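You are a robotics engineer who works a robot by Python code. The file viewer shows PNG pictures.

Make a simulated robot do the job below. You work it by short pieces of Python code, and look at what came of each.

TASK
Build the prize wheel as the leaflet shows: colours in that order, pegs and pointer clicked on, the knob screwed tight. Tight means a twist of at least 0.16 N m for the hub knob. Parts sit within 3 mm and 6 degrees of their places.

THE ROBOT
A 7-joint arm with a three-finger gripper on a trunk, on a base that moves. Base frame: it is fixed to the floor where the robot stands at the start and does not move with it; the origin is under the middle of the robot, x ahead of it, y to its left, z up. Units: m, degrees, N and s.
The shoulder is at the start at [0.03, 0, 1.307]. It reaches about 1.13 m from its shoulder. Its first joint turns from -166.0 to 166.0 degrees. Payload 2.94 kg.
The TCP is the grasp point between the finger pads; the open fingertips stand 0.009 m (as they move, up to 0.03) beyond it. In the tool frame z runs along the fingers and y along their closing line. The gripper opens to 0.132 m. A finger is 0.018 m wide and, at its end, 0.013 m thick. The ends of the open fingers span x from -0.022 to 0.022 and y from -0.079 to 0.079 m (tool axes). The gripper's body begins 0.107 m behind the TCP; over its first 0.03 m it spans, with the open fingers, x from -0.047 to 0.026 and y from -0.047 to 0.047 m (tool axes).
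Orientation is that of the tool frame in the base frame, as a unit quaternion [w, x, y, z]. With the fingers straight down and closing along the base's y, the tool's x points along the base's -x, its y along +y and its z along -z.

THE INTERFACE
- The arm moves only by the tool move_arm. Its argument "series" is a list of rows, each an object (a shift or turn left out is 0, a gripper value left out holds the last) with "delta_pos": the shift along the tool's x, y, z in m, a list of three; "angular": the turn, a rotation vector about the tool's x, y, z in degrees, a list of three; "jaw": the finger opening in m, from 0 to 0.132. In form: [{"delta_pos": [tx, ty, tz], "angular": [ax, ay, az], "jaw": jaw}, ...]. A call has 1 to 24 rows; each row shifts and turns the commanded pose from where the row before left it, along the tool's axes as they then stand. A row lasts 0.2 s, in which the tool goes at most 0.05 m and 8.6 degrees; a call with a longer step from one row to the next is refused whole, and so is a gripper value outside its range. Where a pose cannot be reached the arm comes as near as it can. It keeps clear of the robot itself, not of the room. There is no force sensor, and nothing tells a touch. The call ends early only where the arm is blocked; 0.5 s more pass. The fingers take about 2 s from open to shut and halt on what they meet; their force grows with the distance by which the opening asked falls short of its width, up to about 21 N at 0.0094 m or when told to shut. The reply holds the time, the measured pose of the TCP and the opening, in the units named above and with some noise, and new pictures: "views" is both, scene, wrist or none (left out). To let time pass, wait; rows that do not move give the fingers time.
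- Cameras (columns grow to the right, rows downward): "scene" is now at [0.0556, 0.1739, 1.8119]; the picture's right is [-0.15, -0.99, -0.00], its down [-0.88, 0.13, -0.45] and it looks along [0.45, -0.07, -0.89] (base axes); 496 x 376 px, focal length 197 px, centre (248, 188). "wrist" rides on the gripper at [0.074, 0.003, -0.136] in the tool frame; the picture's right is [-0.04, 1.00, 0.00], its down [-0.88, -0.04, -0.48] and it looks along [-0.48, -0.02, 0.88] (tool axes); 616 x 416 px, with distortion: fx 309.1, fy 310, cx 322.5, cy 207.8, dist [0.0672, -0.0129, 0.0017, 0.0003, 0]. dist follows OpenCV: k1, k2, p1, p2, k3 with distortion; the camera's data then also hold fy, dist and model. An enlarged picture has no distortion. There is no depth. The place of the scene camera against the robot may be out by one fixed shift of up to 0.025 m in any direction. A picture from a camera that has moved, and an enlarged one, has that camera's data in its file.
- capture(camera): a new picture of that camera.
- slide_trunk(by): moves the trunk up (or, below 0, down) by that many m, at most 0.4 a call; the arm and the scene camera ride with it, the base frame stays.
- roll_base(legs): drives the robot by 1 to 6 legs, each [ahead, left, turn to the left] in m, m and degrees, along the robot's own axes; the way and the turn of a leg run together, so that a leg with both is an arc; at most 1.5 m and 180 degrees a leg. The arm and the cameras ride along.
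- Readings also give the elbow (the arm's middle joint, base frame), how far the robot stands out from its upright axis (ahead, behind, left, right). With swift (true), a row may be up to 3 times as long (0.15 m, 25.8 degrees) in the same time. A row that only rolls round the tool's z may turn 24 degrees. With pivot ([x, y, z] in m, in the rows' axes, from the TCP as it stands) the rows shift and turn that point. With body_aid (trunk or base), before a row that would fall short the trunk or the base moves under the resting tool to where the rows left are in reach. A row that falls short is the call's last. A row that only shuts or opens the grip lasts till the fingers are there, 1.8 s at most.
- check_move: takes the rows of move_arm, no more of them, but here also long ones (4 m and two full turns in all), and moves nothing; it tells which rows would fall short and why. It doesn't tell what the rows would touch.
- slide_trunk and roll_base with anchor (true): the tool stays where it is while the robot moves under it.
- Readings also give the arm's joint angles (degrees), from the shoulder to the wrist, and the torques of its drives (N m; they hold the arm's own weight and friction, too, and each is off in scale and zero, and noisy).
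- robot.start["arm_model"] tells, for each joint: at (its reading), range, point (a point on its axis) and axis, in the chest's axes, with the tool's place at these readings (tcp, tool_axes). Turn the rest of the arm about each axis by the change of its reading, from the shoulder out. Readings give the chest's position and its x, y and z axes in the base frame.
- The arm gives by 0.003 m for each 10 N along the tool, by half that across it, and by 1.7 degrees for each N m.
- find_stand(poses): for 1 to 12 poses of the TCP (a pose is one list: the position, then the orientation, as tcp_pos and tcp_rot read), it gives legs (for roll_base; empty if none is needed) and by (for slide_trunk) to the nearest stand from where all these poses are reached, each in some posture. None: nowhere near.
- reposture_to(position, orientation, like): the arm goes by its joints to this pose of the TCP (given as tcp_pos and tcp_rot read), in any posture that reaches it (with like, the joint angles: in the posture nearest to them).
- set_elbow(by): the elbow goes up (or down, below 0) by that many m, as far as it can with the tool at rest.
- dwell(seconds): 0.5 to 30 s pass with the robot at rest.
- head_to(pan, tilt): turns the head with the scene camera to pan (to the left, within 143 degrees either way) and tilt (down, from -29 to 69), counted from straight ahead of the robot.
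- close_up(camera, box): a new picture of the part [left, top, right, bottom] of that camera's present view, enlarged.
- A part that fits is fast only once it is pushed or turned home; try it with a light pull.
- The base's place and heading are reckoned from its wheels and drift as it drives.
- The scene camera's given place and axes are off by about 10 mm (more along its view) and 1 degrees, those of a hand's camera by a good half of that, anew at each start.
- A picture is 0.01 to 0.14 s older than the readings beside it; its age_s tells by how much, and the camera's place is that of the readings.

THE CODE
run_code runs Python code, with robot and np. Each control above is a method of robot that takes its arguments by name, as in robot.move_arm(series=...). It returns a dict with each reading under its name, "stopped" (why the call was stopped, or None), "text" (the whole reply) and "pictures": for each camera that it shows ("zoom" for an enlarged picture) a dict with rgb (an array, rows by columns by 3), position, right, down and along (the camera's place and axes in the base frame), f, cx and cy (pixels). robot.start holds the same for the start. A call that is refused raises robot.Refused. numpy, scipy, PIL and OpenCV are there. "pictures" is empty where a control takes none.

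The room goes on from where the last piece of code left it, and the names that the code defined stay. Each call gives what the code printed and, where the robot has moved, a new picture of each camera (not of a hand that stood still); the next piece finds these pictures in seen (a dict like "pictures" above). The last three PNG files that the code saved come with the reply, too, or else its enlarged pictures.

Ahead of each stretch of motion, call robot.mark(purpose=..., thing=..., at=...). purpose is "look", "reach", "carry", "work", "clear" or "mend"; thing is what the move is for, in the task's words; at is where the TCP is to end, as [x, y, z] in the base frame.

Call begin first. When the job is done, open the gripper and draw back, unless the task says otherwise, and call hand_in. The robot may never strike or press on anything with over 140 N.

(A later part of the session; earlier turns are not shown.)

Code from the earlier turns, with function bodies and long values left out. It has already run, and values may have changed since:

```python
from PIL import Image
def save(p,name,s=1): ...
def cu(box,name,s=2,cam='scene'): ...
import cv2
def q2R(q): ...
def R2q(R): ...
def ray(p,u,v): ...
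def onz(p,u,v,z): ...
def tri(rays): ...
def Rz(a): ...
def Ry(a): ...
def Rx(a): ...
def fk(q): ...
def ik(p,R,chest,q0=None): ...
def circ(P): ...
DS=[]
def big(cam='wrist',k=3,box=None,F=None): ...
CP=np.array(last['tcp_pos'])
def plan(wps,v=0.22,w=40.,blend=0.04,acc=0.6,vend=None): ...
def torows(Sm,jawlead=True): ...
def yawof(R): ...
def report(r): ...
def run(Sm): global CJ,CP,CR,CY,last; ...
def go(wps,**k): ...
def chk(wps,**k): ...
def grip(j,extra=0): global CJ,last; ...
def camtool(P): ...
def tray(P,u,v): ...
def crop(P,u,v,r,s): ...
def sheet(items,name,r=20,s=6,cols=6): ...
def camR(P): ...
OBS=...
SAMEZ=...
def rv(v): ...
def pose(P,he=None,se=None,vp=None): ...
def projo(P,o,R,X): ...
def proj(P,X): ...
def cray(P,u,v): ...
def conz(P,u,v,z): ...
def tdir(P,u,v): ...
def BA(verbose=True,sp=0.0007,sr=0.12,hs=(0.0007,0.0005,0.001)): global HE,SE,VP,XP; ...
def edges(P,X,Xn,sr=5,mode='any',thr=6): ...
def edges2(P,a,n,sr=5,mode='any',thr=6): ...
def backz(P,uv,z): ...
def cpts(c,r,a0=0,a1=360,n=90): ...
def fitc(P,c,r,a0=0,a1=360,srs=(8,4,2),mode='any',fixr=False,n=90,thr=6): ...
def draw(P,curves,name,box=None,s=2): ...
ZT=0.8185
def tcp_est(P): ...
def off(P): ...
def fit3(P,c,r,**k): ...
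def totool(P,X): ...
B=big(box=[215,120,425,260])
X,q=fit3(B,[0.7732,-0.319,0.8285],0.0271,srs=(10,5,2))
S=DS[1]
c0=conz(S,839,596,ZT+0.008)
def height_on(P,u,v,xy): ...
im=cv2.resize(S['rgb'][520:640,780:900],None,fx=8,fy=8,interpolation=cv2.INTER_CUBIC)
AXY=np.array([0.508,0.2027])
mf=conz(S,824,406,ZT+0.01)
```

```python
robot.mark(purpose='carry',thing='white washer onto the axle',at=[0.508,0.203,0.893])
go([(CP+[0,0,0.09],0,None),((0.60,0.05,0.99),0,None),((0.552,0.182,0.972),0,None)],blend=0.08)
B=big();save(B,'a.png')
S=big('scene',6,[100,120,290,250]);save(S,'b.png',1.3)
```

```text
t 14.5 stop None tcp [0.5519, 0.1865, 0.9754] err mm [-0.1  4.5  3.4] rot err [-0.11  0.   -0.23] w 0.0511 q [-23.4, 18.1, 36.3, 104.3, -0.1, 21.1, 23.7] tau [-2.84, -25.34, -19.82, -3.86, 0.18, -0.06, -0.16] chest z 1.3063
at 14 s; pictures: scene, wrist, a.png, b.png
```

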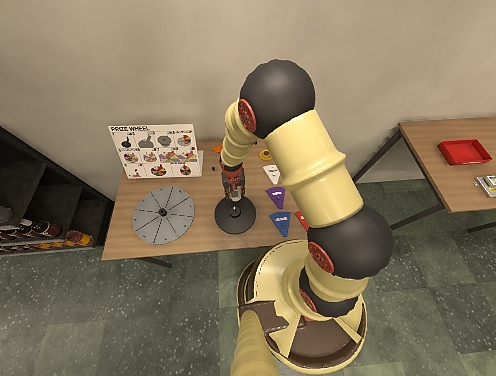

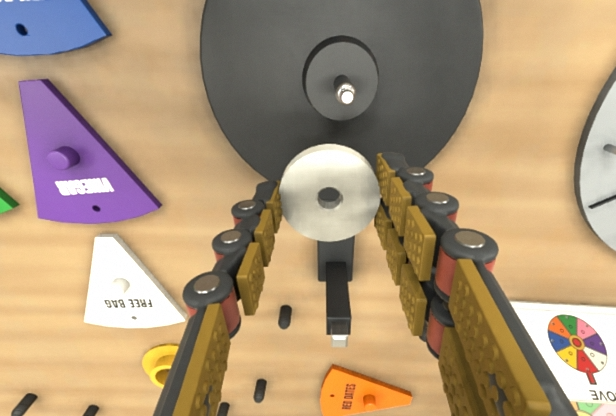

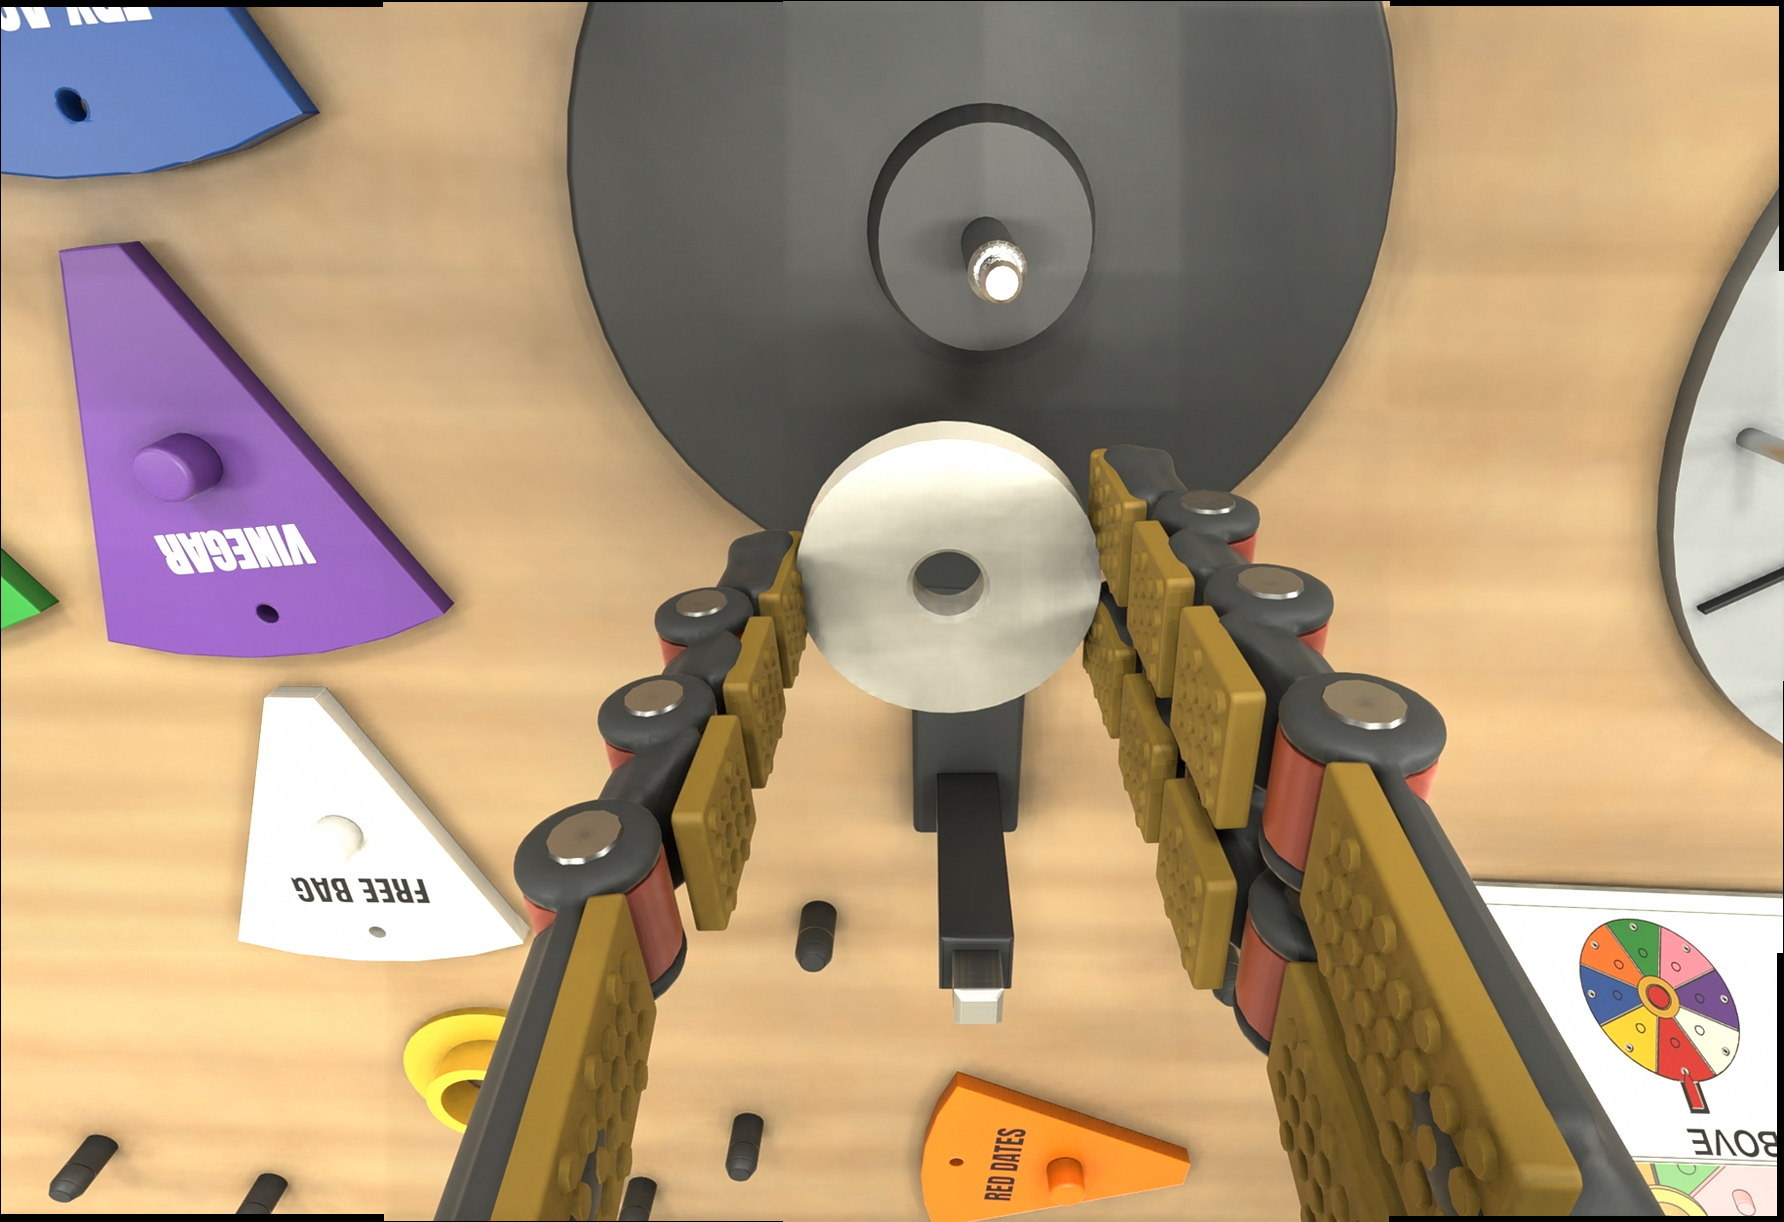

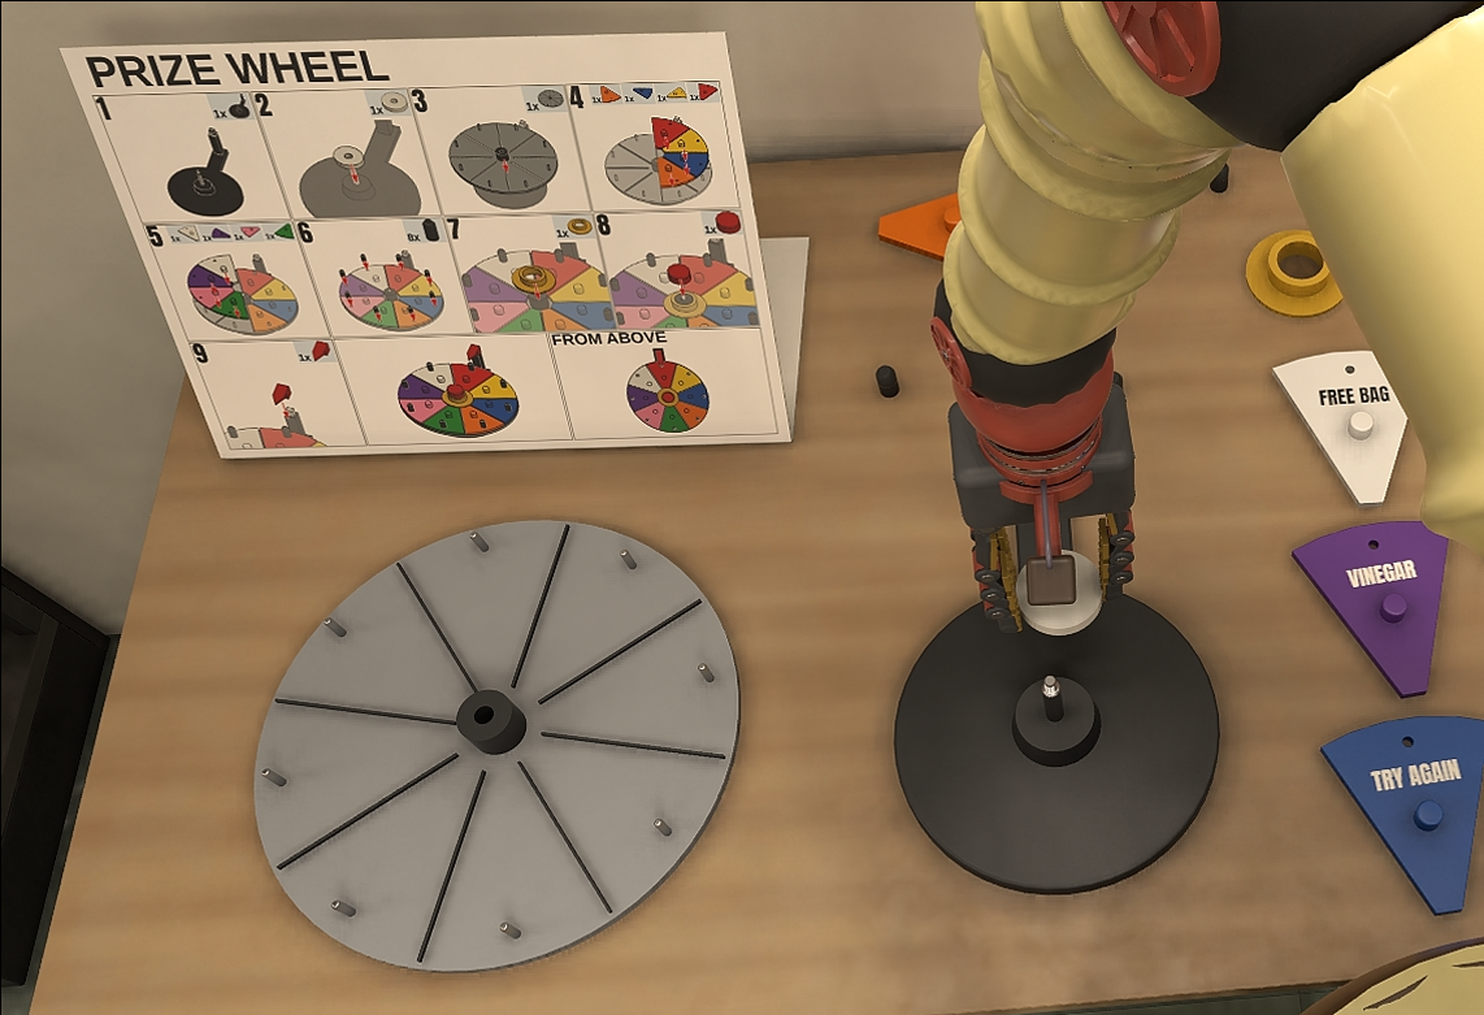

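```python
print([(P['id'],P['cam']) for P in DS])
def cpx(P,u,v,z,r,**k):
    c,r2,q=fitc(P,conz(P,u,v,z),r,**k);return tuple(proj(P,c)[0])
def add(name,i,u,v): OBS.setdefault(name,{})[i]=(float(u),float(v))
ZW=0.8264
for n,i,u,v in [('bhole',7,72,105),('uhole',7,267,613),('whole',7,377,932),('ohole',7,956,1162),('uhole',1,1082,449),('uhole',8,1373/1.3,544/1.3),('bhole',8,1408/1.3,741/1.3),('whole',8,1350/1.3,369/1.3),('uhole',3,679/1.5,675/1.5),('ghole',3,892/1.5,659/1.5),('ghole',1,1225,438)]: add(n,i,u,v)
for n in [k for k in OBS if k.endswith('hole')]:
    for i,uv in OBS[n].items():
        OBS[n][i]=cpx(DS[i],*uv,ZW,0.0035,srs=(3,2),mode='up',n=40,thr=3)
for n,i,u,v in [('uc+',7,443.5,613),('uc-',7,108,640.5),('uc+',1,1020.5,455.5),('uc-',1,1142,434.5),('uc+',8,1292/1.3,553/1.3),('wc-',7,239,941),('wc+',7,521,945),('wc+',1,1005,313.5),('wc+',8,1272/1.3,368/1.3),('axtip',7,1001.5,282),('axtip',1,832.6,554.5),('axtip',8,1049/1.3,682/1.3),('peg7',7,814,961),('peg7',1,882,322),('peg2',7,740,1173.5),('peg2',1,912.5,203),('mast',7,978,1011),('mast',1,819,347)]: add(n,i,u,v)
for i,u,v in [(7,985,237),(1,837,580.25),(8,1054/1.3,711/1.3)]: add('boss',i,*cpx(DS[i],u,v,0.8605,0.027,srs=(8,4,2),thr=1.5))
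for i in (4,): add('washer',4,*cpx(DS[4],435,293,0.8276,0.0063,srs=(4,2)))
add('pbot',4,250,558);add('pcor',4,235.5,629);add('ptip',4,62,783)
SAMEZ[0]+=['uhole','ghole','uc+','uc-','wc+'];SAMEZ[1]+=['peg7','peg2']
sheet([(DS[i],*uv) for k in ['uc+','uc-','wc-','wc+','axtip','peg7','peg2','mast','boss','pbot','pcor','ptip','bhole','ohole'] for i,uv in OBS[k].items() if i in(7,1,4)],'a.png',r=20,s=5,cols=8)
BA()
```

```text
[(0, 'wrist'), (1, 'scene'), (2, 'wrist'), (3, 'scene'), (4, 'wrist'), (5, 'scene'), (6, 'wrist'), (7, 'wrist'), (8, 'scene')]
cost 38.6 cam in tool [  75.7945   -1.1048 -124.995 ] rot [-0.2796 -0.0367  0.232 ] sd [0.5003 0.7771 0.9394] [0.1301 0.1188 0.1147]
SE [-7.6691  7.2301 -2.7742] [ 0.5915  0.0838 -0.4394]
0 wrist [ 0.09 -0.39 -0.08] [-0.06 -0.03  0.01] n 15 rms 0.57 []
1 scene [-0.04 -0.04  0.02] [ 0.01 -0.    0.01] n 28 rms 0.66 []
2 wrist [ 0.04 -0.49 -0.03] [ 0.02 -0.    0.06] n 9 rms 0.94 []
3 scene [-0.04  0.11  0.06] [-0.01  0.01  0.03] n 15 rms 0.89 [('th-', 2.7)]
4 wrist [-0.34  0.72  0.23] [ 0.03 -0.04 -0.12] n 4 rms 2.04 [('ptip', 3.7)]
7 wrist [ 0.21  0.14 -0.12] [0.01 0.06 0.04] n 13 rms 0.28 []
8 scene [ 0.08 -0.07 -0.09] [ 0.   -0.01 -0.04] n 7 rms 0.51 []
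yhole [ 0.4372 -0.3634  0.8262] [1.  0.9 1.3]
yc- [ 0.4337 -0.4226  0.8262] [1.  1.  1.3]
yc+ [ 0.4511 -0.3061  0.8262] [1.  0.9 1.3]
rhole [ 0.4575 -0.1713  0.8262] [1.  0.9 1.3]
khole [ 0.5951 -0.3355  0.8262] [1.1 0.9 1.3]
kc- [ 0.5985 -0.3942  0.8262] [1.1 0.9 1.3]
kc+ [ 0.6024 -0.2771  0.8262] [1.  0.9 1.3]
rc+ [ 0.4649 -0.1125  0.8261] [1.  1.  1.3]
washer [ 0.7726 -0.3206  0.8273] [1.1 0.9 1.5]
ptip [ 0.8897 -0.4142  0.8382] [1.5 1.1 1.5]
pcor [ 0.8422 -0.3653  0.8383] [1.3 1.  1.5]
pbot [ 0.8402 -0.365   0.82  ] [1.4 1.  1.6]
wc- [ 0.7666 -0.1151  0.8262] [1.1 1.  1.3]
tcorner [ 0.9865 -0.4783  0.8199] [2.  1.3 1.7]
peg5 [ 0.7687 -0.4026  0.8436] [1.1 1.  1.4]
peg4 [ 0.9132 -0.2497  0.8435] [1.4 1.  1.4]
th+ [ 0.7408 -0.3516  0.9125] [1.4 0.9 2.5]
th- [ 0.7581 -0.3518  0.9125] [1.5 1.  2.5]
whole [ 0.7647 -0.0561  0.8261] [1.2 1.  1.3]
ohole [0.9364 0.1773 0.8262] [2.  1.2 1.3]
bhole [ 0.4652 -0.0349  0.8262] [1.  0.9 1.3]
uhole [ 0.615  -0.0428  0.8262] [1.  0.9 1.3]
ghole [ 0.6074 -0.1777  0.8262] [1.1 1.  1.3]
uc+ [0.6175 0.0164 0.8262] [1.  0.9 1.3]
uc- [ 0.6224 -0.1012  0.8262] [1.  1.  1.3]
wc+ [0.7747 0.0018 0.8262] [1.3 1.  1.3]
axtip [0.506  0.1989 0.9168] [1.1 0.9 3.5]
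peg7 [0.7706 0.1265 0.8436] [1.5 1.  1.4]
peg2 [0.9108 0.0763 0.8436] [1.9 1.1 1.4]
mast [0.6994 0.1893 0.9251] [2.5 1.  2. ]
boss [0.5031 0.1977 0.8669] [1.1 1.  3.1]
at 14 s; pictures: a.png
```

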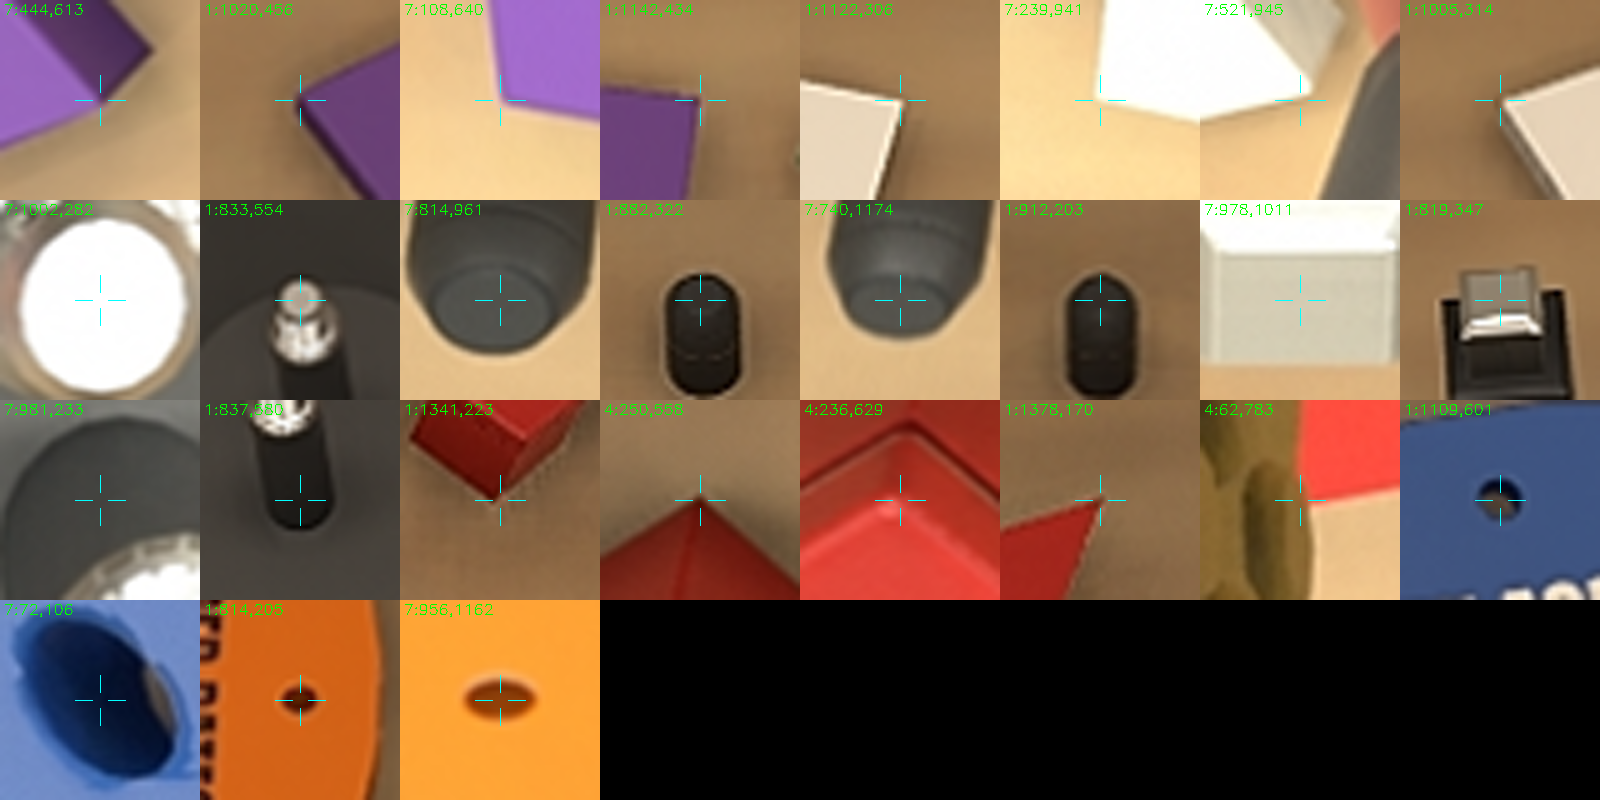

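```python
del OBS['ptip'][2],OBS['ptip'][4];OBS['pcor'][4]=(233.5,630.5);OBS['wc+'][7]=(523.5,943);OBS['peg7'][7]=(813,963);OBS['peg2'][7]=(740,1174.5)
B=DS[7]
rb=np.linalg.norm(conz(B,985,122,0.8605)-conz(B,985,351,0.8605))/2;cb=(conz(B,985,122,0.8605)+conz(B,985,351,0.8605))/2
cb,rb,q=fitc(B,cb,rb,srs=(4,3,2),thr=1.5);print(cb,rb,q);add('boss',7,*proj(B,cb)[0])
ct,rt,q=fitc(B,conz(B,1001.5,283,0.92),0.003,srs=(3,2),mode='down');print(ct,rt,q);add('axtip',7,*proj(B,ct)[0])
BA(False)
print(XP['boss'],XP['axtip'])
for z_ in (0.856,0.860,0.864): print([fitc(DS[i],[0.506,0.199,z_],rb,srs=(5,3,2),thr=1.5)[:2] for i in (7,1,8)])
X,q=fit3(B,tcp_est(B)[0]-[0,0,0.022],0.0271,srs=(8,4,2));print(X,q,totool(B,X)*1000,tcp_est(B),off(B))
draw(B,[cpts(cb,rb),cpts(ct,rt,n=20),cpts(X,0.0271)],'a.png',s=1.6)
```

```text
[0.506  0.1988 0.8605] 0.02572967792150931 (90, 0.014)
[0.5058 0.1987 0.92  ] 0.0030259467202877416 (90, 0.008)
cost 22.4 cam in tool [  75.7958   -1.1054 -124.9914] rot [-0.311   0.0167  0.2144] sd [0.5003 0.7771 0.9394] [0.1307 0.1198 0.1153]
SE [-7.8943  5.5145 -2.9888] [ 0.5325  0.0866 -0.3783]
0 wrist [-0.   -0.31  0.02] [-0.04 -0.03 -0.04] n 15 rms 0.48 []
1 scene [-0.07 -0.02  0.03] [ 0.01 -0.01 -0.  ] n 28 rms 0.56 []
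2 wrist [-0.26 -0.33  0.21] [ 0.04 -0.01 -0.03] n 8 rms 0.52 []
3 scene [-0.05  0.11  0.06] [-0.02  0.01  0.03] n 15 rms 0.87 [('th-', 2.7)]
4 wrist [ 0.05  0.66 -0.19] [ 0.04 -0.01  0.05] n 3 rms 0.67 []
7 wrist [ 0.22 -0.03 -0.04] [-0.04  0.03  0.  ] n 13 rms 0.24 []
8 scene [ 0.12 -0.09 -0.09] [ 0.   -0.01 -0.02] n 7 rms 0.48 []
[0.5062 0.1985 0.8609] [0.5063 0.1987 0.9179]
[(array([0.5069, 0.1988, 0.856 ]), np.float64(0.026225243585028188)), (array([0.5081, 0.1986, 0.856 ]), np.float64(0.026006267647591525)), (array([0.5081, 0.1982, 0.856 ]), np.float64(0.026009625455504472))]
[(array([0.5064, 0.1986, 0.86  ]), np.float64(0.025795957005298537)), (array([0.5065, 0.1986, 0.86  ]), np.float64(0.025897449596605296)), (array([0.5066, 0.1982, 0.86  ]), np.float64(0.025900680512130375))]
[(array([0.5059, 0.1984, 0.864 ]), np.float64(0.025366670284432825)), (array([0.505 , 0.1985, 0.864 ]), np.float64(0.025788628899342556)), (array([0.5051, 0.1982, 0.864 ]), np.float64(0.025791733718653946))]
[0.5516 0.1861 0.9532] (88, 0.029) [ 0.2813 -0.5019 22.145 ] (array([0.5519, 0.1867, 0.9753]), array([[-1.    ,  0.0051, -0.0004],
       [ 0.0051,  1.    , -0.003 ],
       [ 0.0004, -0.003 , -1.    ]])) [-0.0001  0.0047  0.0033]
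at 14 s; pictures: a.png
```

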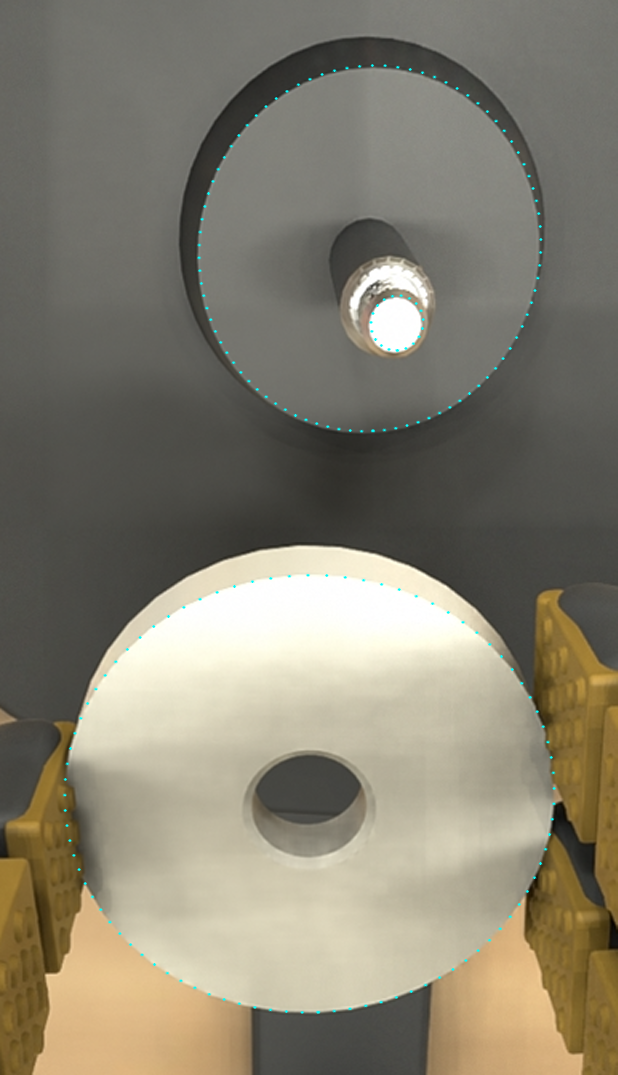

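```python
AXY=np.array([0.5063,0.1986])
d=np.r_[AXY-X[:2],0]
go([(CP+d+[0,0,-0.008],0,None),(CP+d+[0,0,-0.032],0,None)],v=0.12,blend=0.012,vend=0.15)
B=big(box=[215,120,425,260]);save(B,'a.png',1.5)
X,q=fit3(B,tcp_est(B)[0]-[0,0,0.022],0.0271,srs=(8,4,2));print(X,q,totool(B,X)*1000,tcp_est(B),off(B))
```

```text
t 15.9 stop None tcp [0.504, 0.1991, 0.943] err mm [-2.7  4.6  3. ] rot err [-0.11  0.   -0.23] w 0.0511 q [-27.3, 18.2, 39.9, 107.1, -0.3, 14.5, 27.8] tau [-1.69, -24.22, -18.59, -2.79, 0.25, -0.15, -0.22] chest z 1.3062
[0.5043 0.1982 0.9197] (81, 0.036) [ 0.3375 -0.5125 21.9021] (array([0.5046, 0.1988, 0.9416]), array([[-1.    ,  0.0048,  0.0016],
       [ 0.0048,  1.    , -0.002 ],
       [-0.0016, -0.002 , -1.    ]])) [-0.0021  0.0043  0.0016]
at 16 s; pictures: scene, wrist, a.png
```

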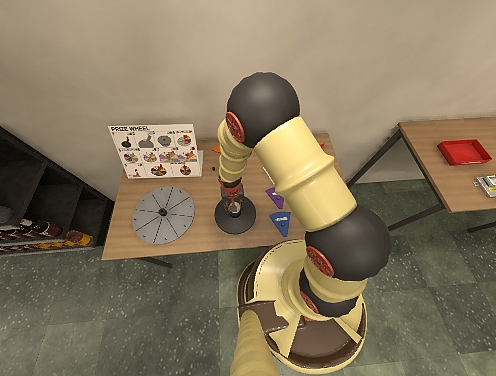

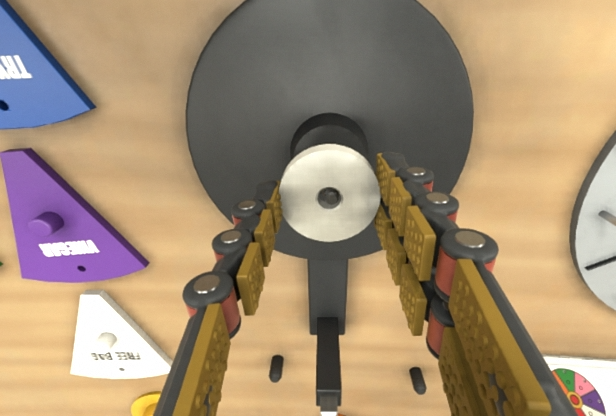

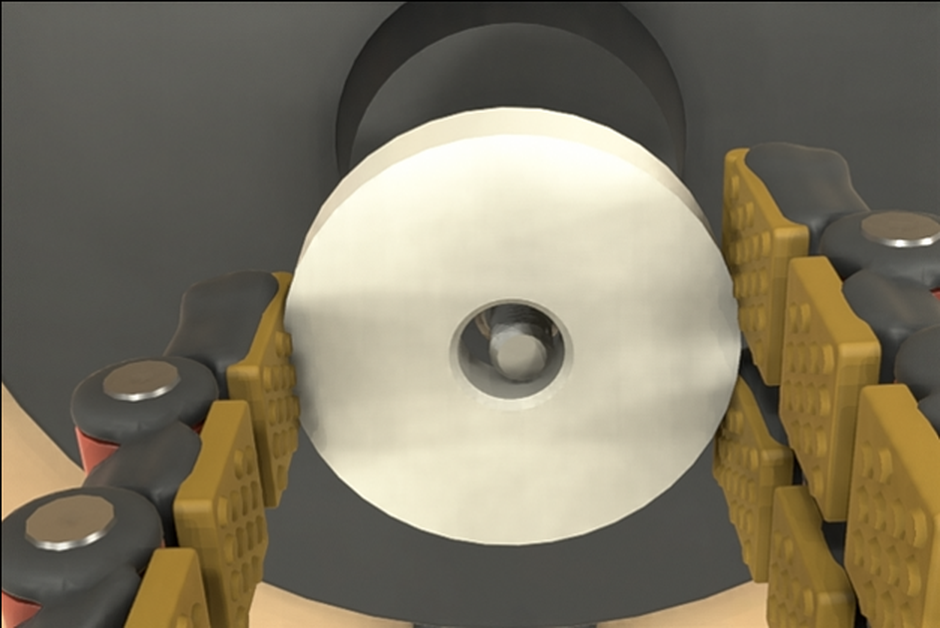

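```python
cb2,_,q=fitc(B,[*AXY,0.8595],0.02585,115,245,srs=(8,4,2),fixr=True,thr=1.5);print('boss',cb2,q)
ct2,r2,q=fitc(B,conz(B,519/1.5,355/1.5,0.9185),0.003,srs=(3,2),thr=1.5);print('tip',ct2,r2,q)
print('washer',X)
d=np.r_[cb2[:2]-X[:2],0];print(d)
if np.linalg.norm(d)<0.003:
    dz=0.8595+0.010-X[2]+0.0005
    go([(CP+d+[0,0,-0.002],0,None),(CP+d+[0,0,dz],0,None)],v=0.05,blend=0.002,vend=0.1)
    B=big(box=[215,120,425,260]);save(B,'a.png',1.5)
    X,q=fit3(B,tcp_est(B)[0]-[0,0,0.022],0.0271,srs=(8,4,2));print(X,q,totool(B,X)*1000,tcp_est(B),off(B))
```

```text
boss [0.5059 0.1996 0.8595] (90, 0.026)
tip [0.5051 0.1995 0.9185] 0.0029379432516810446 (77, 0.046)
washer [0.5043 0.1982 0.9197]
[0.0016 0.0014 0.    ]
t 17.8 stop None tcp [0.5073, 0.1991, 0.8934] err mm [-1.   3.3  3.1] rot err [ 0.   -0.11 -0.23] w 0.0511 q [-27.2, 24.0, 42.4, 103.2, 0.0, 10.0, 27.4] tau [-1.48, -24.37, -16.61, -0.21, 0.03, 0.49, -0.19] chest z 1.3061
[0.5065 0.1995 0.8713] (82, 0.06) [ 0.4706 -0.4796 21.537 ] (array([0.5069, 0.2   , 0.8928]), array([[-1.    ,  0.0042,  0.0034],
       [ 0.0042,  1.    ,  0.0007],
       [-0.0034,  0.0007, -1.    ]])) [-0.0014  0.0041  0.0026]
at 18 s; pictures: scene, wrist, a.png
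```

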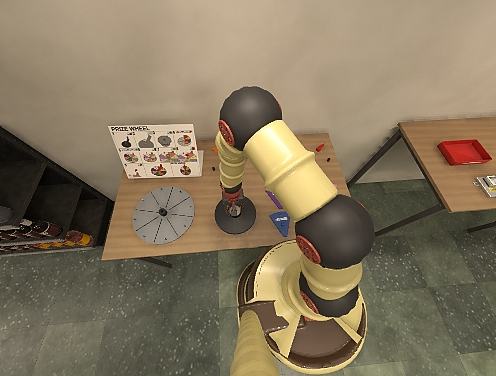

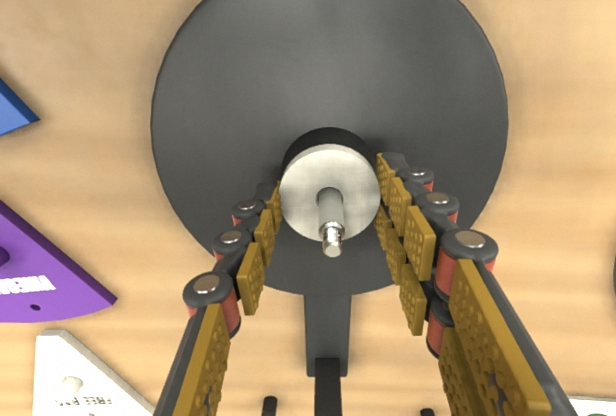

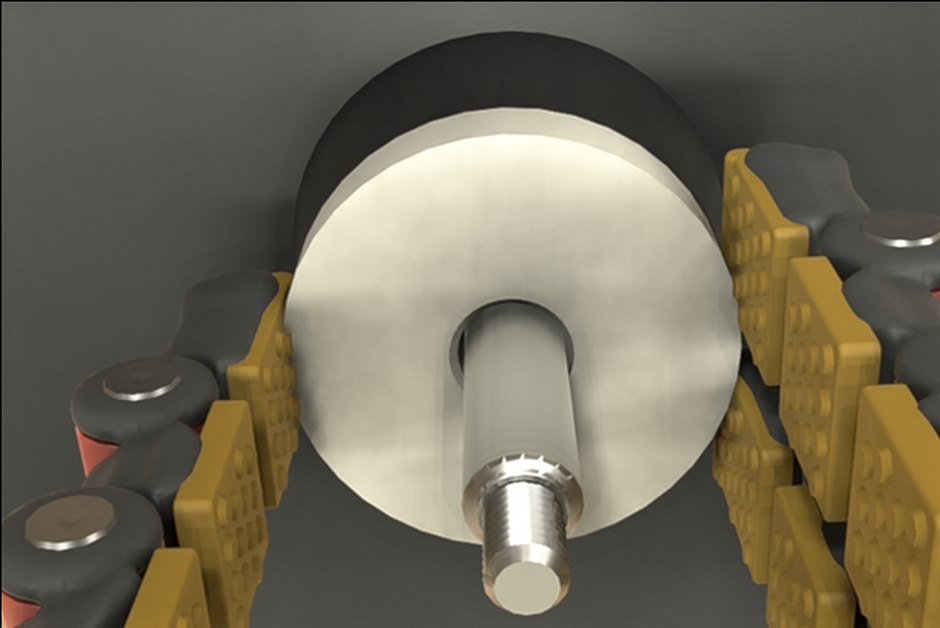

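```python
print('tip',height_on(B,527/1.5,587/1.5,X[:2]))
robot.mark(purpose='clear',thing='white washer',at=[0.507,0.2,0.97])
grip(0.066)
S=DS[8]
cd=conz(S,497/1.3,728/1.3,0.825)
for z_ in(0.824,): 
    cd,rd,q=fitc(S,[cd[0],cd[1],z_],0.155,srs=(12,6,3,2),n=180);print(cd,rd,q)
ht=height_on(S,484/1.3,714/1.3,cd[:2]);print('hub top',ht, fitc(S,ht,0.02,srs=(4,2),thr=2))
tops=[(475,536),(625,554),(702,668),(658,823),(504,927),(336,905),(267,773),(329,623)]
bots=[(485,547),(632,564),(709,677),(667,831),(515,934),(350,911),(281,781),(342,632)]
for t_,b_ in zip(tops,bots):
    pb=conz(S,b_[0]/1.3,b_[1]/1.3,0.824);pt_=height_on(S,t_[0]/1.3,t_[1]/1.3,pb[:2]);v=pb-cd
    print(np.linalg.norm(v[:2]).round(4),np.degrees(np.arctan2(v[1],v[0])).round(1),(np.degrees(np.arctan2(v[1],v[0]))%45).round(1),pt_[2].round(4))
```

```text
tip [0.5065 0.1998 0.9163]
t 19.0 stop None tcp [0.5055, 0.1991, 0.8929] err mm [-2.8  3.3  2.6] rot err [ 0.    0.46 -0.11] w 0.0653 q [-27.1, 24.2, 42.2, 103.0, 1.3, 10.6, 26.0] tau [-2.34, -24.77, -18.44, -2.07, 0.08, 0.06, -0.13] chest z 1.3064
[0.5621 0.5712 0.824 ] 0.15999736126314176 (179, 0.08)
hub top [0.5624 0.5709 0.8534] (array([0.5614, 0.5707, 0.8534]), np.float64(0.017916583873533842), (85, 0.044))
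0.1435 7.1 7.1 0.8417
0.1431 -37.3 7.7 0.8402
0.1412 -82.3 7.7 0.841
0.1412 -127.8 7.2 0.8434
0.1415 -173.4 6.6 0.843
0.1418 141.4 6.4 0.8422
0.1427 96.4 6.4 0.8417
0.1432 51.7 6.7 0.8413
at 19 s; pictures: scene, wrist
```

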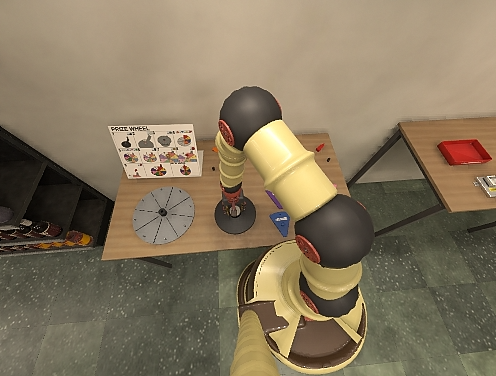

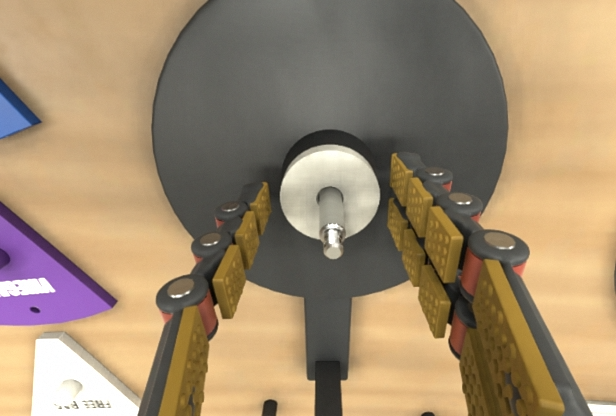

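```python
OFF=np.array([-0.001,0.004,0.0027])
robot.mark(purpose='reach',thing='grey disc (by its hub)',at=[0.562,0.571,0.862])
go([(CP+[0,0,0.085],0,0.066),(np.array([0.56,0.56,0.975])-OFF,9.8,0.056),(np.array([0.562,0.571,0.925])-OFF,9.8,0.056)],blend=0.035)
B=big();save(B,'a.png');print(B['id'],tcp_est(B),off(B))
```

```text
t 22.1 stop None tcp [0.5616, 0.5705, 0.9271] err mm [-1.4  3.5  4.8] rot err [0.09 0.24 0.07] w 0.0553 q [-52.2, 51.2, 22.1, 63.2, 0.2, 43.3, 42.2] tau [-2.0, -38.85, -25.16, -7.72, 0.33, -0.08, -0.22] chest z 1.3058
11 (array([0.5624, 0.5721, 0.9259]), array([[-0.9854, -0.17  , -0.004 ],
       [-0.17  ,  0.9854, -0.0023],
       [ 0.0044, -0.0016, -1.    ]])) [-0.0006  0.0051  0.0036]
at 22 s; pictures: scene, wrist, a.png
```

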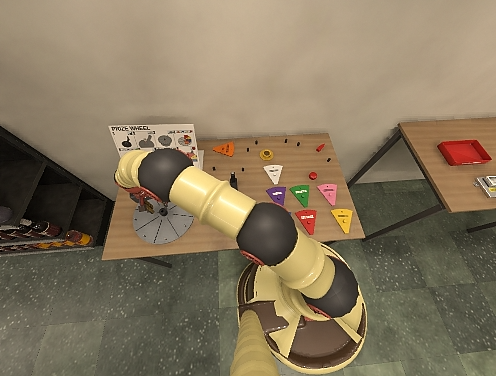

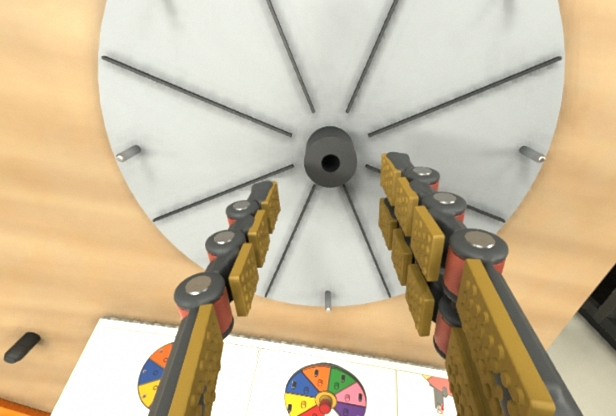

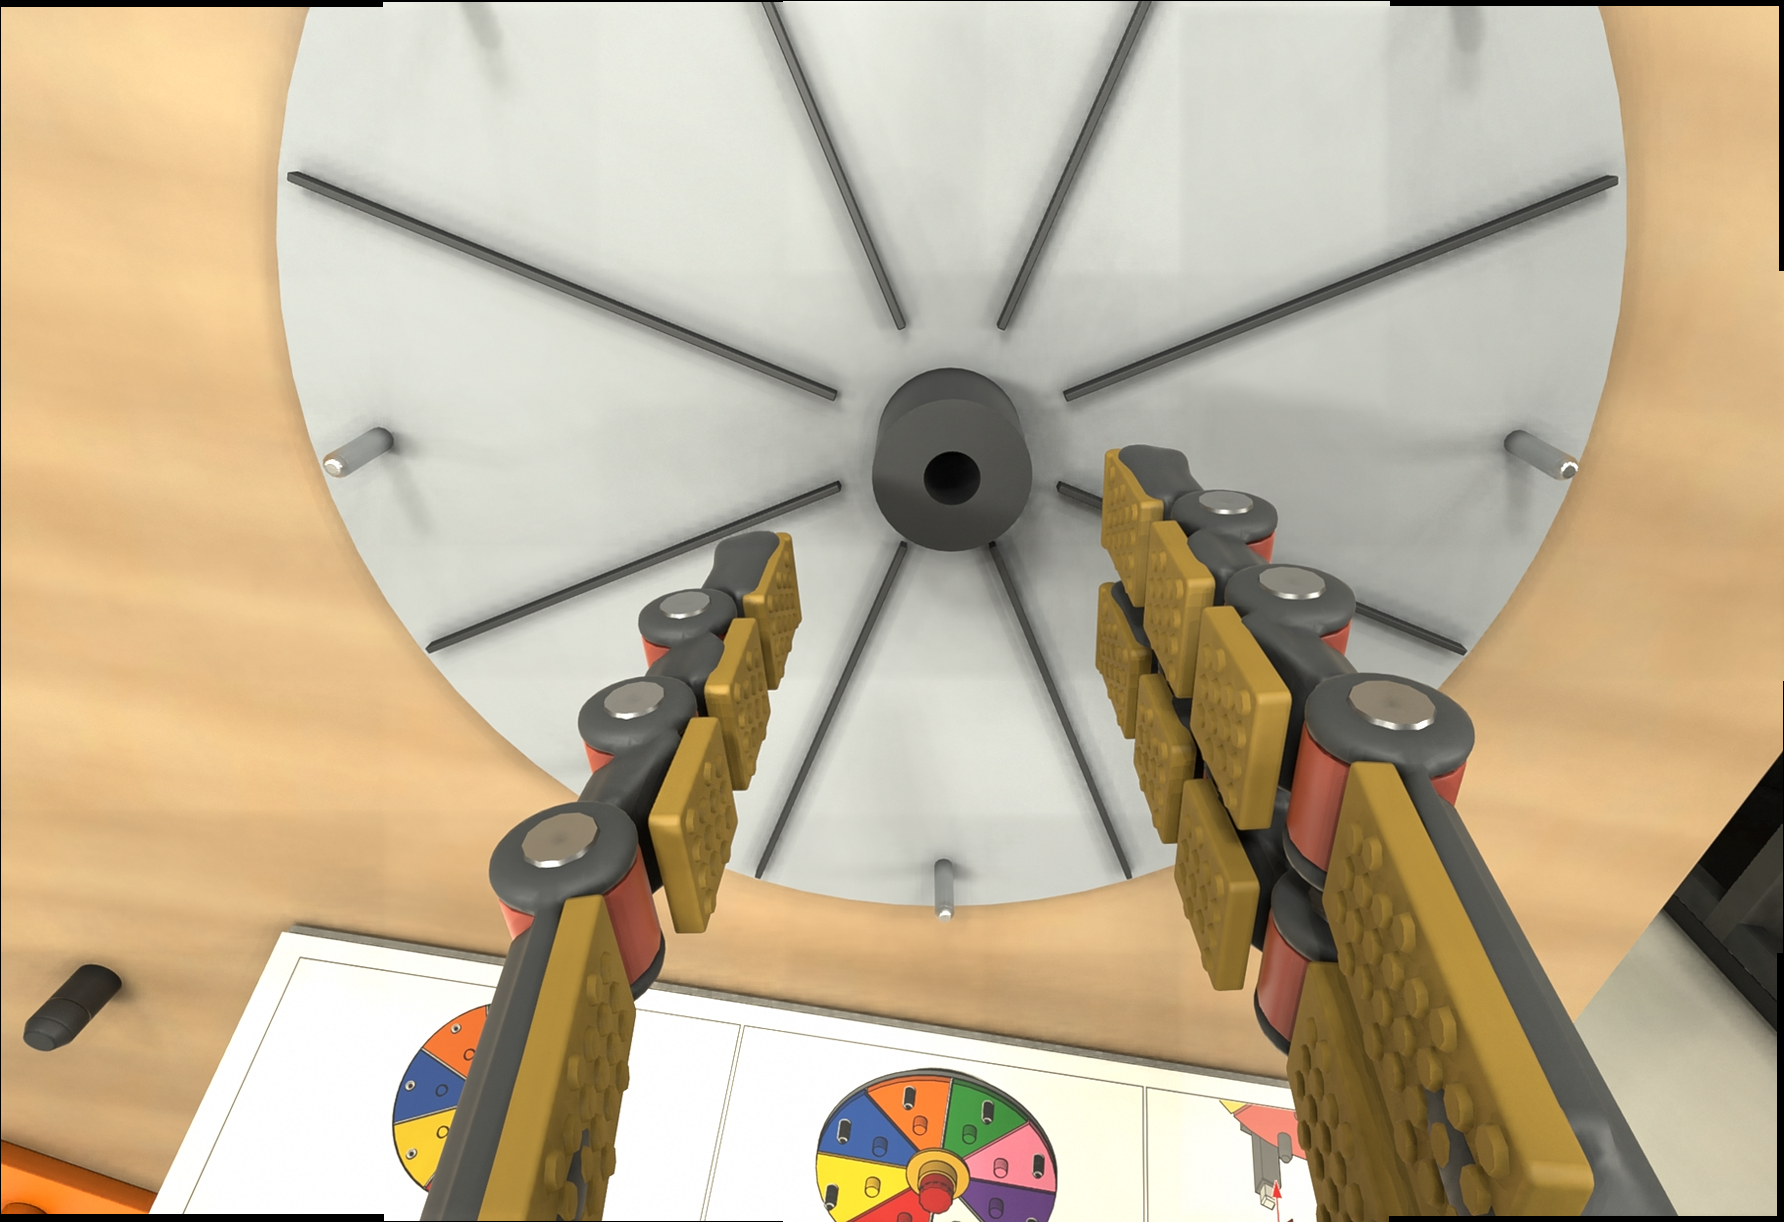

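```python
B=DS[11]
cdw,rdw,q=fitc(B,[0.562,0.571,0.824],0.16,-130,130,srs=(16,8,4,2),n=200);print(cdw,rdw,q)
add('dcen',11,*proj(B,cdw)[0])
for i in(1,8):
    c_,r_,q=fitc(DS[i],[0.562,0.571,0.824],0.16,srs=(6,3,2),n=180);add('dcen',i,*proj(DS[i],c_)[0]);print(c_,r_,q)
add('pinA',11,333,466);add('pinA',8,702/1.3,668/1.3);add('pinB',11,946,914.5);add('pinB',8,475/1.3,536/1.3);add('pinC',11,1569,470);add('pinC',8,267/1.3,773/1.3)
add('peg6',11,38,1040);add('peg6',8,885/1.3,373/1.3);add('peg6',1,707.5,318)
add('leafBR',11,299,957);add('leafBR',8,777/1.3,434/1.3)
add('hub',11,952,478);add('hub',8,484/1.3,714.5/1.3);add('hub',1,399,581)
sheet([(DS[i],*uv) for k in ['pinA','pinB','pinC','peg6','leafBR','hub'] for i,uv in OBS[k].items()],'a.png',r=20,s=5,cols=7)
```

```text
[0.561  0.5733 0.824 ] 0.16120201314279672 (154, 0.048)
[0.5619 0.5716 0.824 ] 0.16003992047790566 (179, 0.094)
[0.5621 0.5712 0.824 ] 0.1599973615372434 (179, 0.08)
at 22 s; pictures: a.png
```

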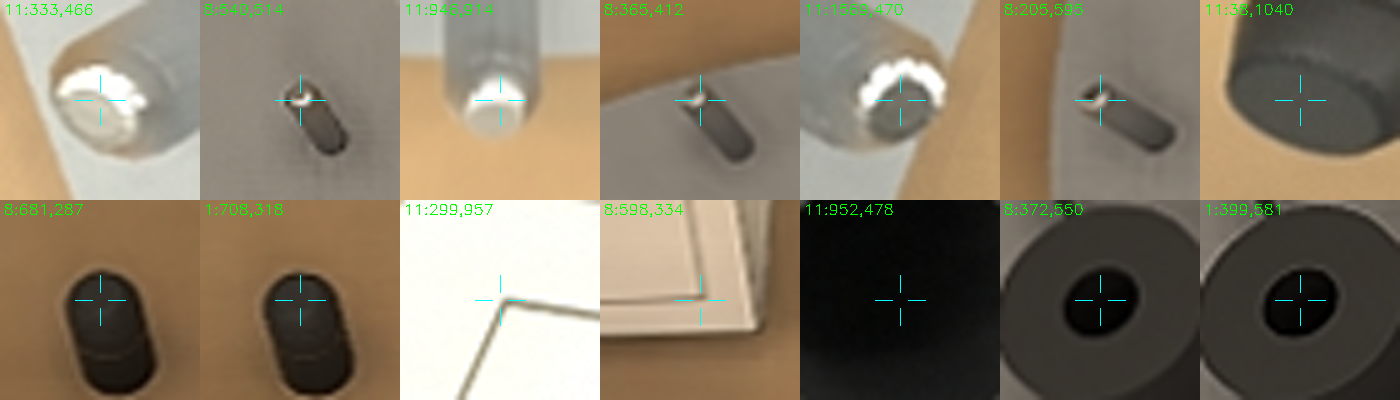

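```python
OBS['pinA'][11]=(332.5,470);OBS['pinB'][11]=(945,917.5);OBS['pinC'][11]=(1568.5,472);OBS['peg6'][11]=(39,1041);OBS['leafBR'][11]=(300,957);OBS['leafBR'][8]=(598.7,333)
OBS['pinA'][8]=(539.6,513);OBS['pinB'][8]=(364.6,411.4);OBS['pinC'][8]=(204.4,594)
OBS['hub'][11]=cpx(B,952,478,0.853,0.0063,srs=(4,2),thr=1.5)
SAMEZ+=[['pinA','pinB','pinC']];SAMEZ[1]+=['peg6']
BA(False)
for k in['pinA','pinB','pinC','peg6','hub','dcen','axtip','boss','pbot','yhole']:print(k,XP[k])
cdw,rdw,q=fitc(B,XP['dcen'],0.16,-130,130,srs=(8,4,2),n=200);print(cdw,rdw,q)
h=height_on(B,*OBS['hub'][11],cdw[:2]);print('hub',h,fitc(B,h,0.018,-100,100,srs=(4,2),thr=1.5),fitc(B,h,0.0063,srs=(4,2),thr=1.5),fitc(B,cdw,0.018,120,240,srs=(4,2),thr=1.5))
def pol(X,c):
    v=np.array(X)[:2]-c[:2];return round(float(np.linalg.norm(v)),4),round(float(np.degrees(np.arctan2(v[1],v[0]))),2)
for u,v in[(289,177),(1617,181),(427,650),(1466,653),(759,878),(1129,878),(836,397),(1065,398),(902,328),(1002,328),(840,487),(1058,487)]: print(pol(conz(B,u,v,cdw[2]+0.003),cdw))
for k in['pinA','pinB','pinC']:print(pol(XP[k],cdw))
print(tcp_est(B),off(B))
Image.fromarray(np.hstack([crop(B,360,450,60,5),crop(B,320,190,60,5),crop(B,1560,200,60,5)])).save('a.png')
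```

```text
cost 26.1 cam in tool [  75.8619   -1.1235 -124.9887] rot [-0.3193  0.0374  0.2014] sd [0.4996 0.7762 0.9393] [0.1271 0.1061 0.0867]
SE [-6.2009  5.8229 -5.4351] [ 0.5303 -0.0378 -0.4022]
0 wrist [-0.18 -0.49  0.03] [-0.07 -0.03 -0.02] n 15 rms 0.5 []
1 scene [-0.08  0.01 -0.05] [ 0.   -0.01 -0.  ] n 31 rms 0.55 []
2 wrist [-0.12 -0.25  0.13] [ 0.04 -0.02 -0.03] n 8 rms 0.52 []
3 scene [-0.    0.11  0.02] [-0.01  0.01  0.02] n 15 rms 0.87 [('th-', 2.6)]
4 wrist [ 0.19  0.73 -0.28] [ 0.05 -0.01  0.06] n 3 rms 0.68 []
7 wrist [-0.12  0.37  0.16] [-0.    0.05  0.04] n 13 rms 0.25 []
8 scene [ 0.07 -0.12  0.04] [ 0.01 -0.   -0.01] n 14 rms 0.52 []
11 wrist [ 0.24 -0.37 -0.05] [-0.01 -0.01 -0.06] n 7 rms 0.22 []
pinA [0.578  0.4318 0.848 ]
pinB [0.7014 0.5901 0.8479]
pinC [0.5432 0.7135 0.8479]
peg6 [0.8002 0.2952 0.8441]
hub [0.5602 0.5726 0.8543]
dcen [0.5607 0.5728 0.8254]
axtip [0.5061 0.1993 0.9172]
boss [0.5059 0.1992 0.8601]
pbot [ 0.8404 -0.3642  0.82  ]
yhole [ 0.437  -0.3632  0.8264]
[0.5608 0.5728 0.8254] 0.1601864686221681 (153, 0.048)
hub [0.5608 0.5728 0.8524] (array([0.5608, 0.5728, 0.8524]), np.float64(0.018073626865363696), (90, 0.018)) (array([0.5608, 0.5728, 0.8524]), np.float64(0.006378167082437798), (90, 0.008)) (array([0.5605, 0.5727, 0.8254]), np.float64(0.018027963267466487), (90, 0.013))
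(0.1563, -105.55)
(0.1564, 119.52)
(0.1565, -60.64)
(0.1569, 74.55)
(0.1566, -15.34)
(0.1565, 29.45)
(0.0302, -106.29)
(0.0301, 120.1)
(0.0306, -150.72)
(0.0307, 164.41)
(0.0299, -61.1)
(0.0297, 75.22)
(0.142, -83.07)
(0.1417, 7.01)
(0.1418, 97.13)
(array([0.5627, 0.5716, 0.9258]), array([[-0.9856, -0.1689, -0.0038],
       [-0.1689,  0.9856, -0.0026],
       [ 0.0042, -0.0019, -1.    ]])) [-0.0003  0.0046  0.0035]
at 22 s; pictures: a.png
```

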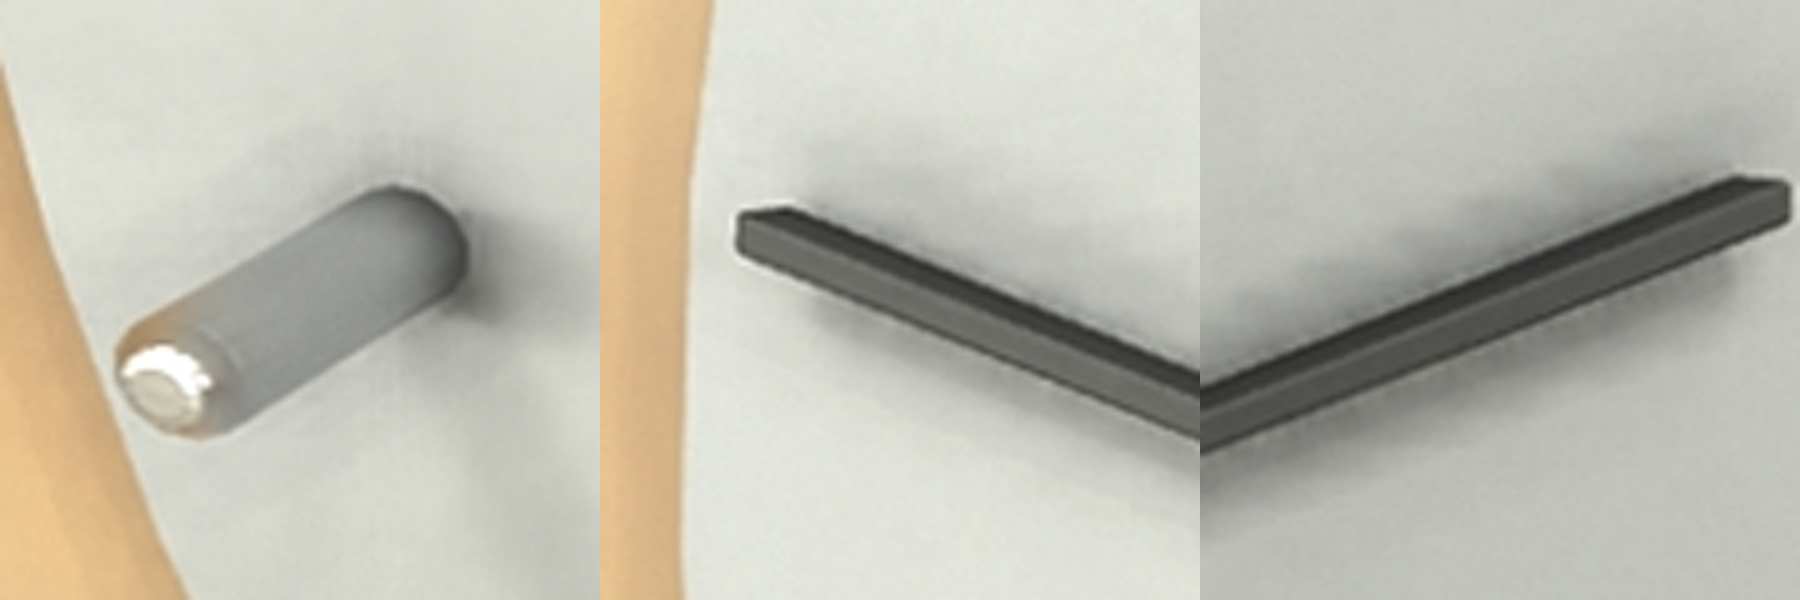

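```python
OFF=off(B)
tgt=np.array([0.5608,0.5728,0.8615])
go([(tgt-OFF+[0,0,0.04],9.8,0.052),(tgt-OFF,9.8,0.050)],v=0.15,blend=0.02,vend=0.25)
B=big(box=[215,120,425,260])
def hub3(P,guess):
    return fit3(P,guess,0.01805,a0=-180+P_yaw(P),a1=180+P_yaw(P),srs=(12,6,3,2),thr=1.5)
def P_yaw(P): return yawof(P['R'])
X,q=hub3(B,[0.5608,0.5728,0.8524]);print(X,q,totool(B,X)*1000)
if np.linalg.norm(totool(B,X)[:2])<0.002:
    grip(0.024)
    B=big(box=[215,120,425,260]);X,q=hub3(B,X);print(X,q,totool(B,X)*1000)
draw(B,[cpts(X,0.018,n=30)],'a.png',[0,0,620,410],2)
```

```text
t 23.3 stop None tcp [0.5591, 0.5713, 0.8617] err mm [-2.   3.1  3.7] rot err [ 0.01 -0.11  0.07] w 0.0512 q [-52.4, 57.3, 22.9, 59.8, 0.1, 39.5, 42.5] tau [-2.9, -35.98, -23.23, -6.82, 0.17, -0.44, -0.21] chest z 1.3058
[0.5614 0.5734 0.8545] (82, 0.015) [-0.4372  0.8377  7.8131]
t 24.7 stop None tcp [0.5595, 0.5717, 0.8618] err mm [-1.6  3.5  3.8] rot err [ 0.01 -0.11  0.07] w 0.0346 q [-52.4, 58.0, 21.3, 60.8, 0.0, 39.3, 42.5] tau [-2.64, -35.53, -22.27, -6.21, 0.29, -0.16, -0.19] chest z 1.306
[0.5615 0.5732 0.8546] (74, 0.022) [0.0403 0.2456 7.8251]
at 25 s; pictures: scene, wrist, a.png
```

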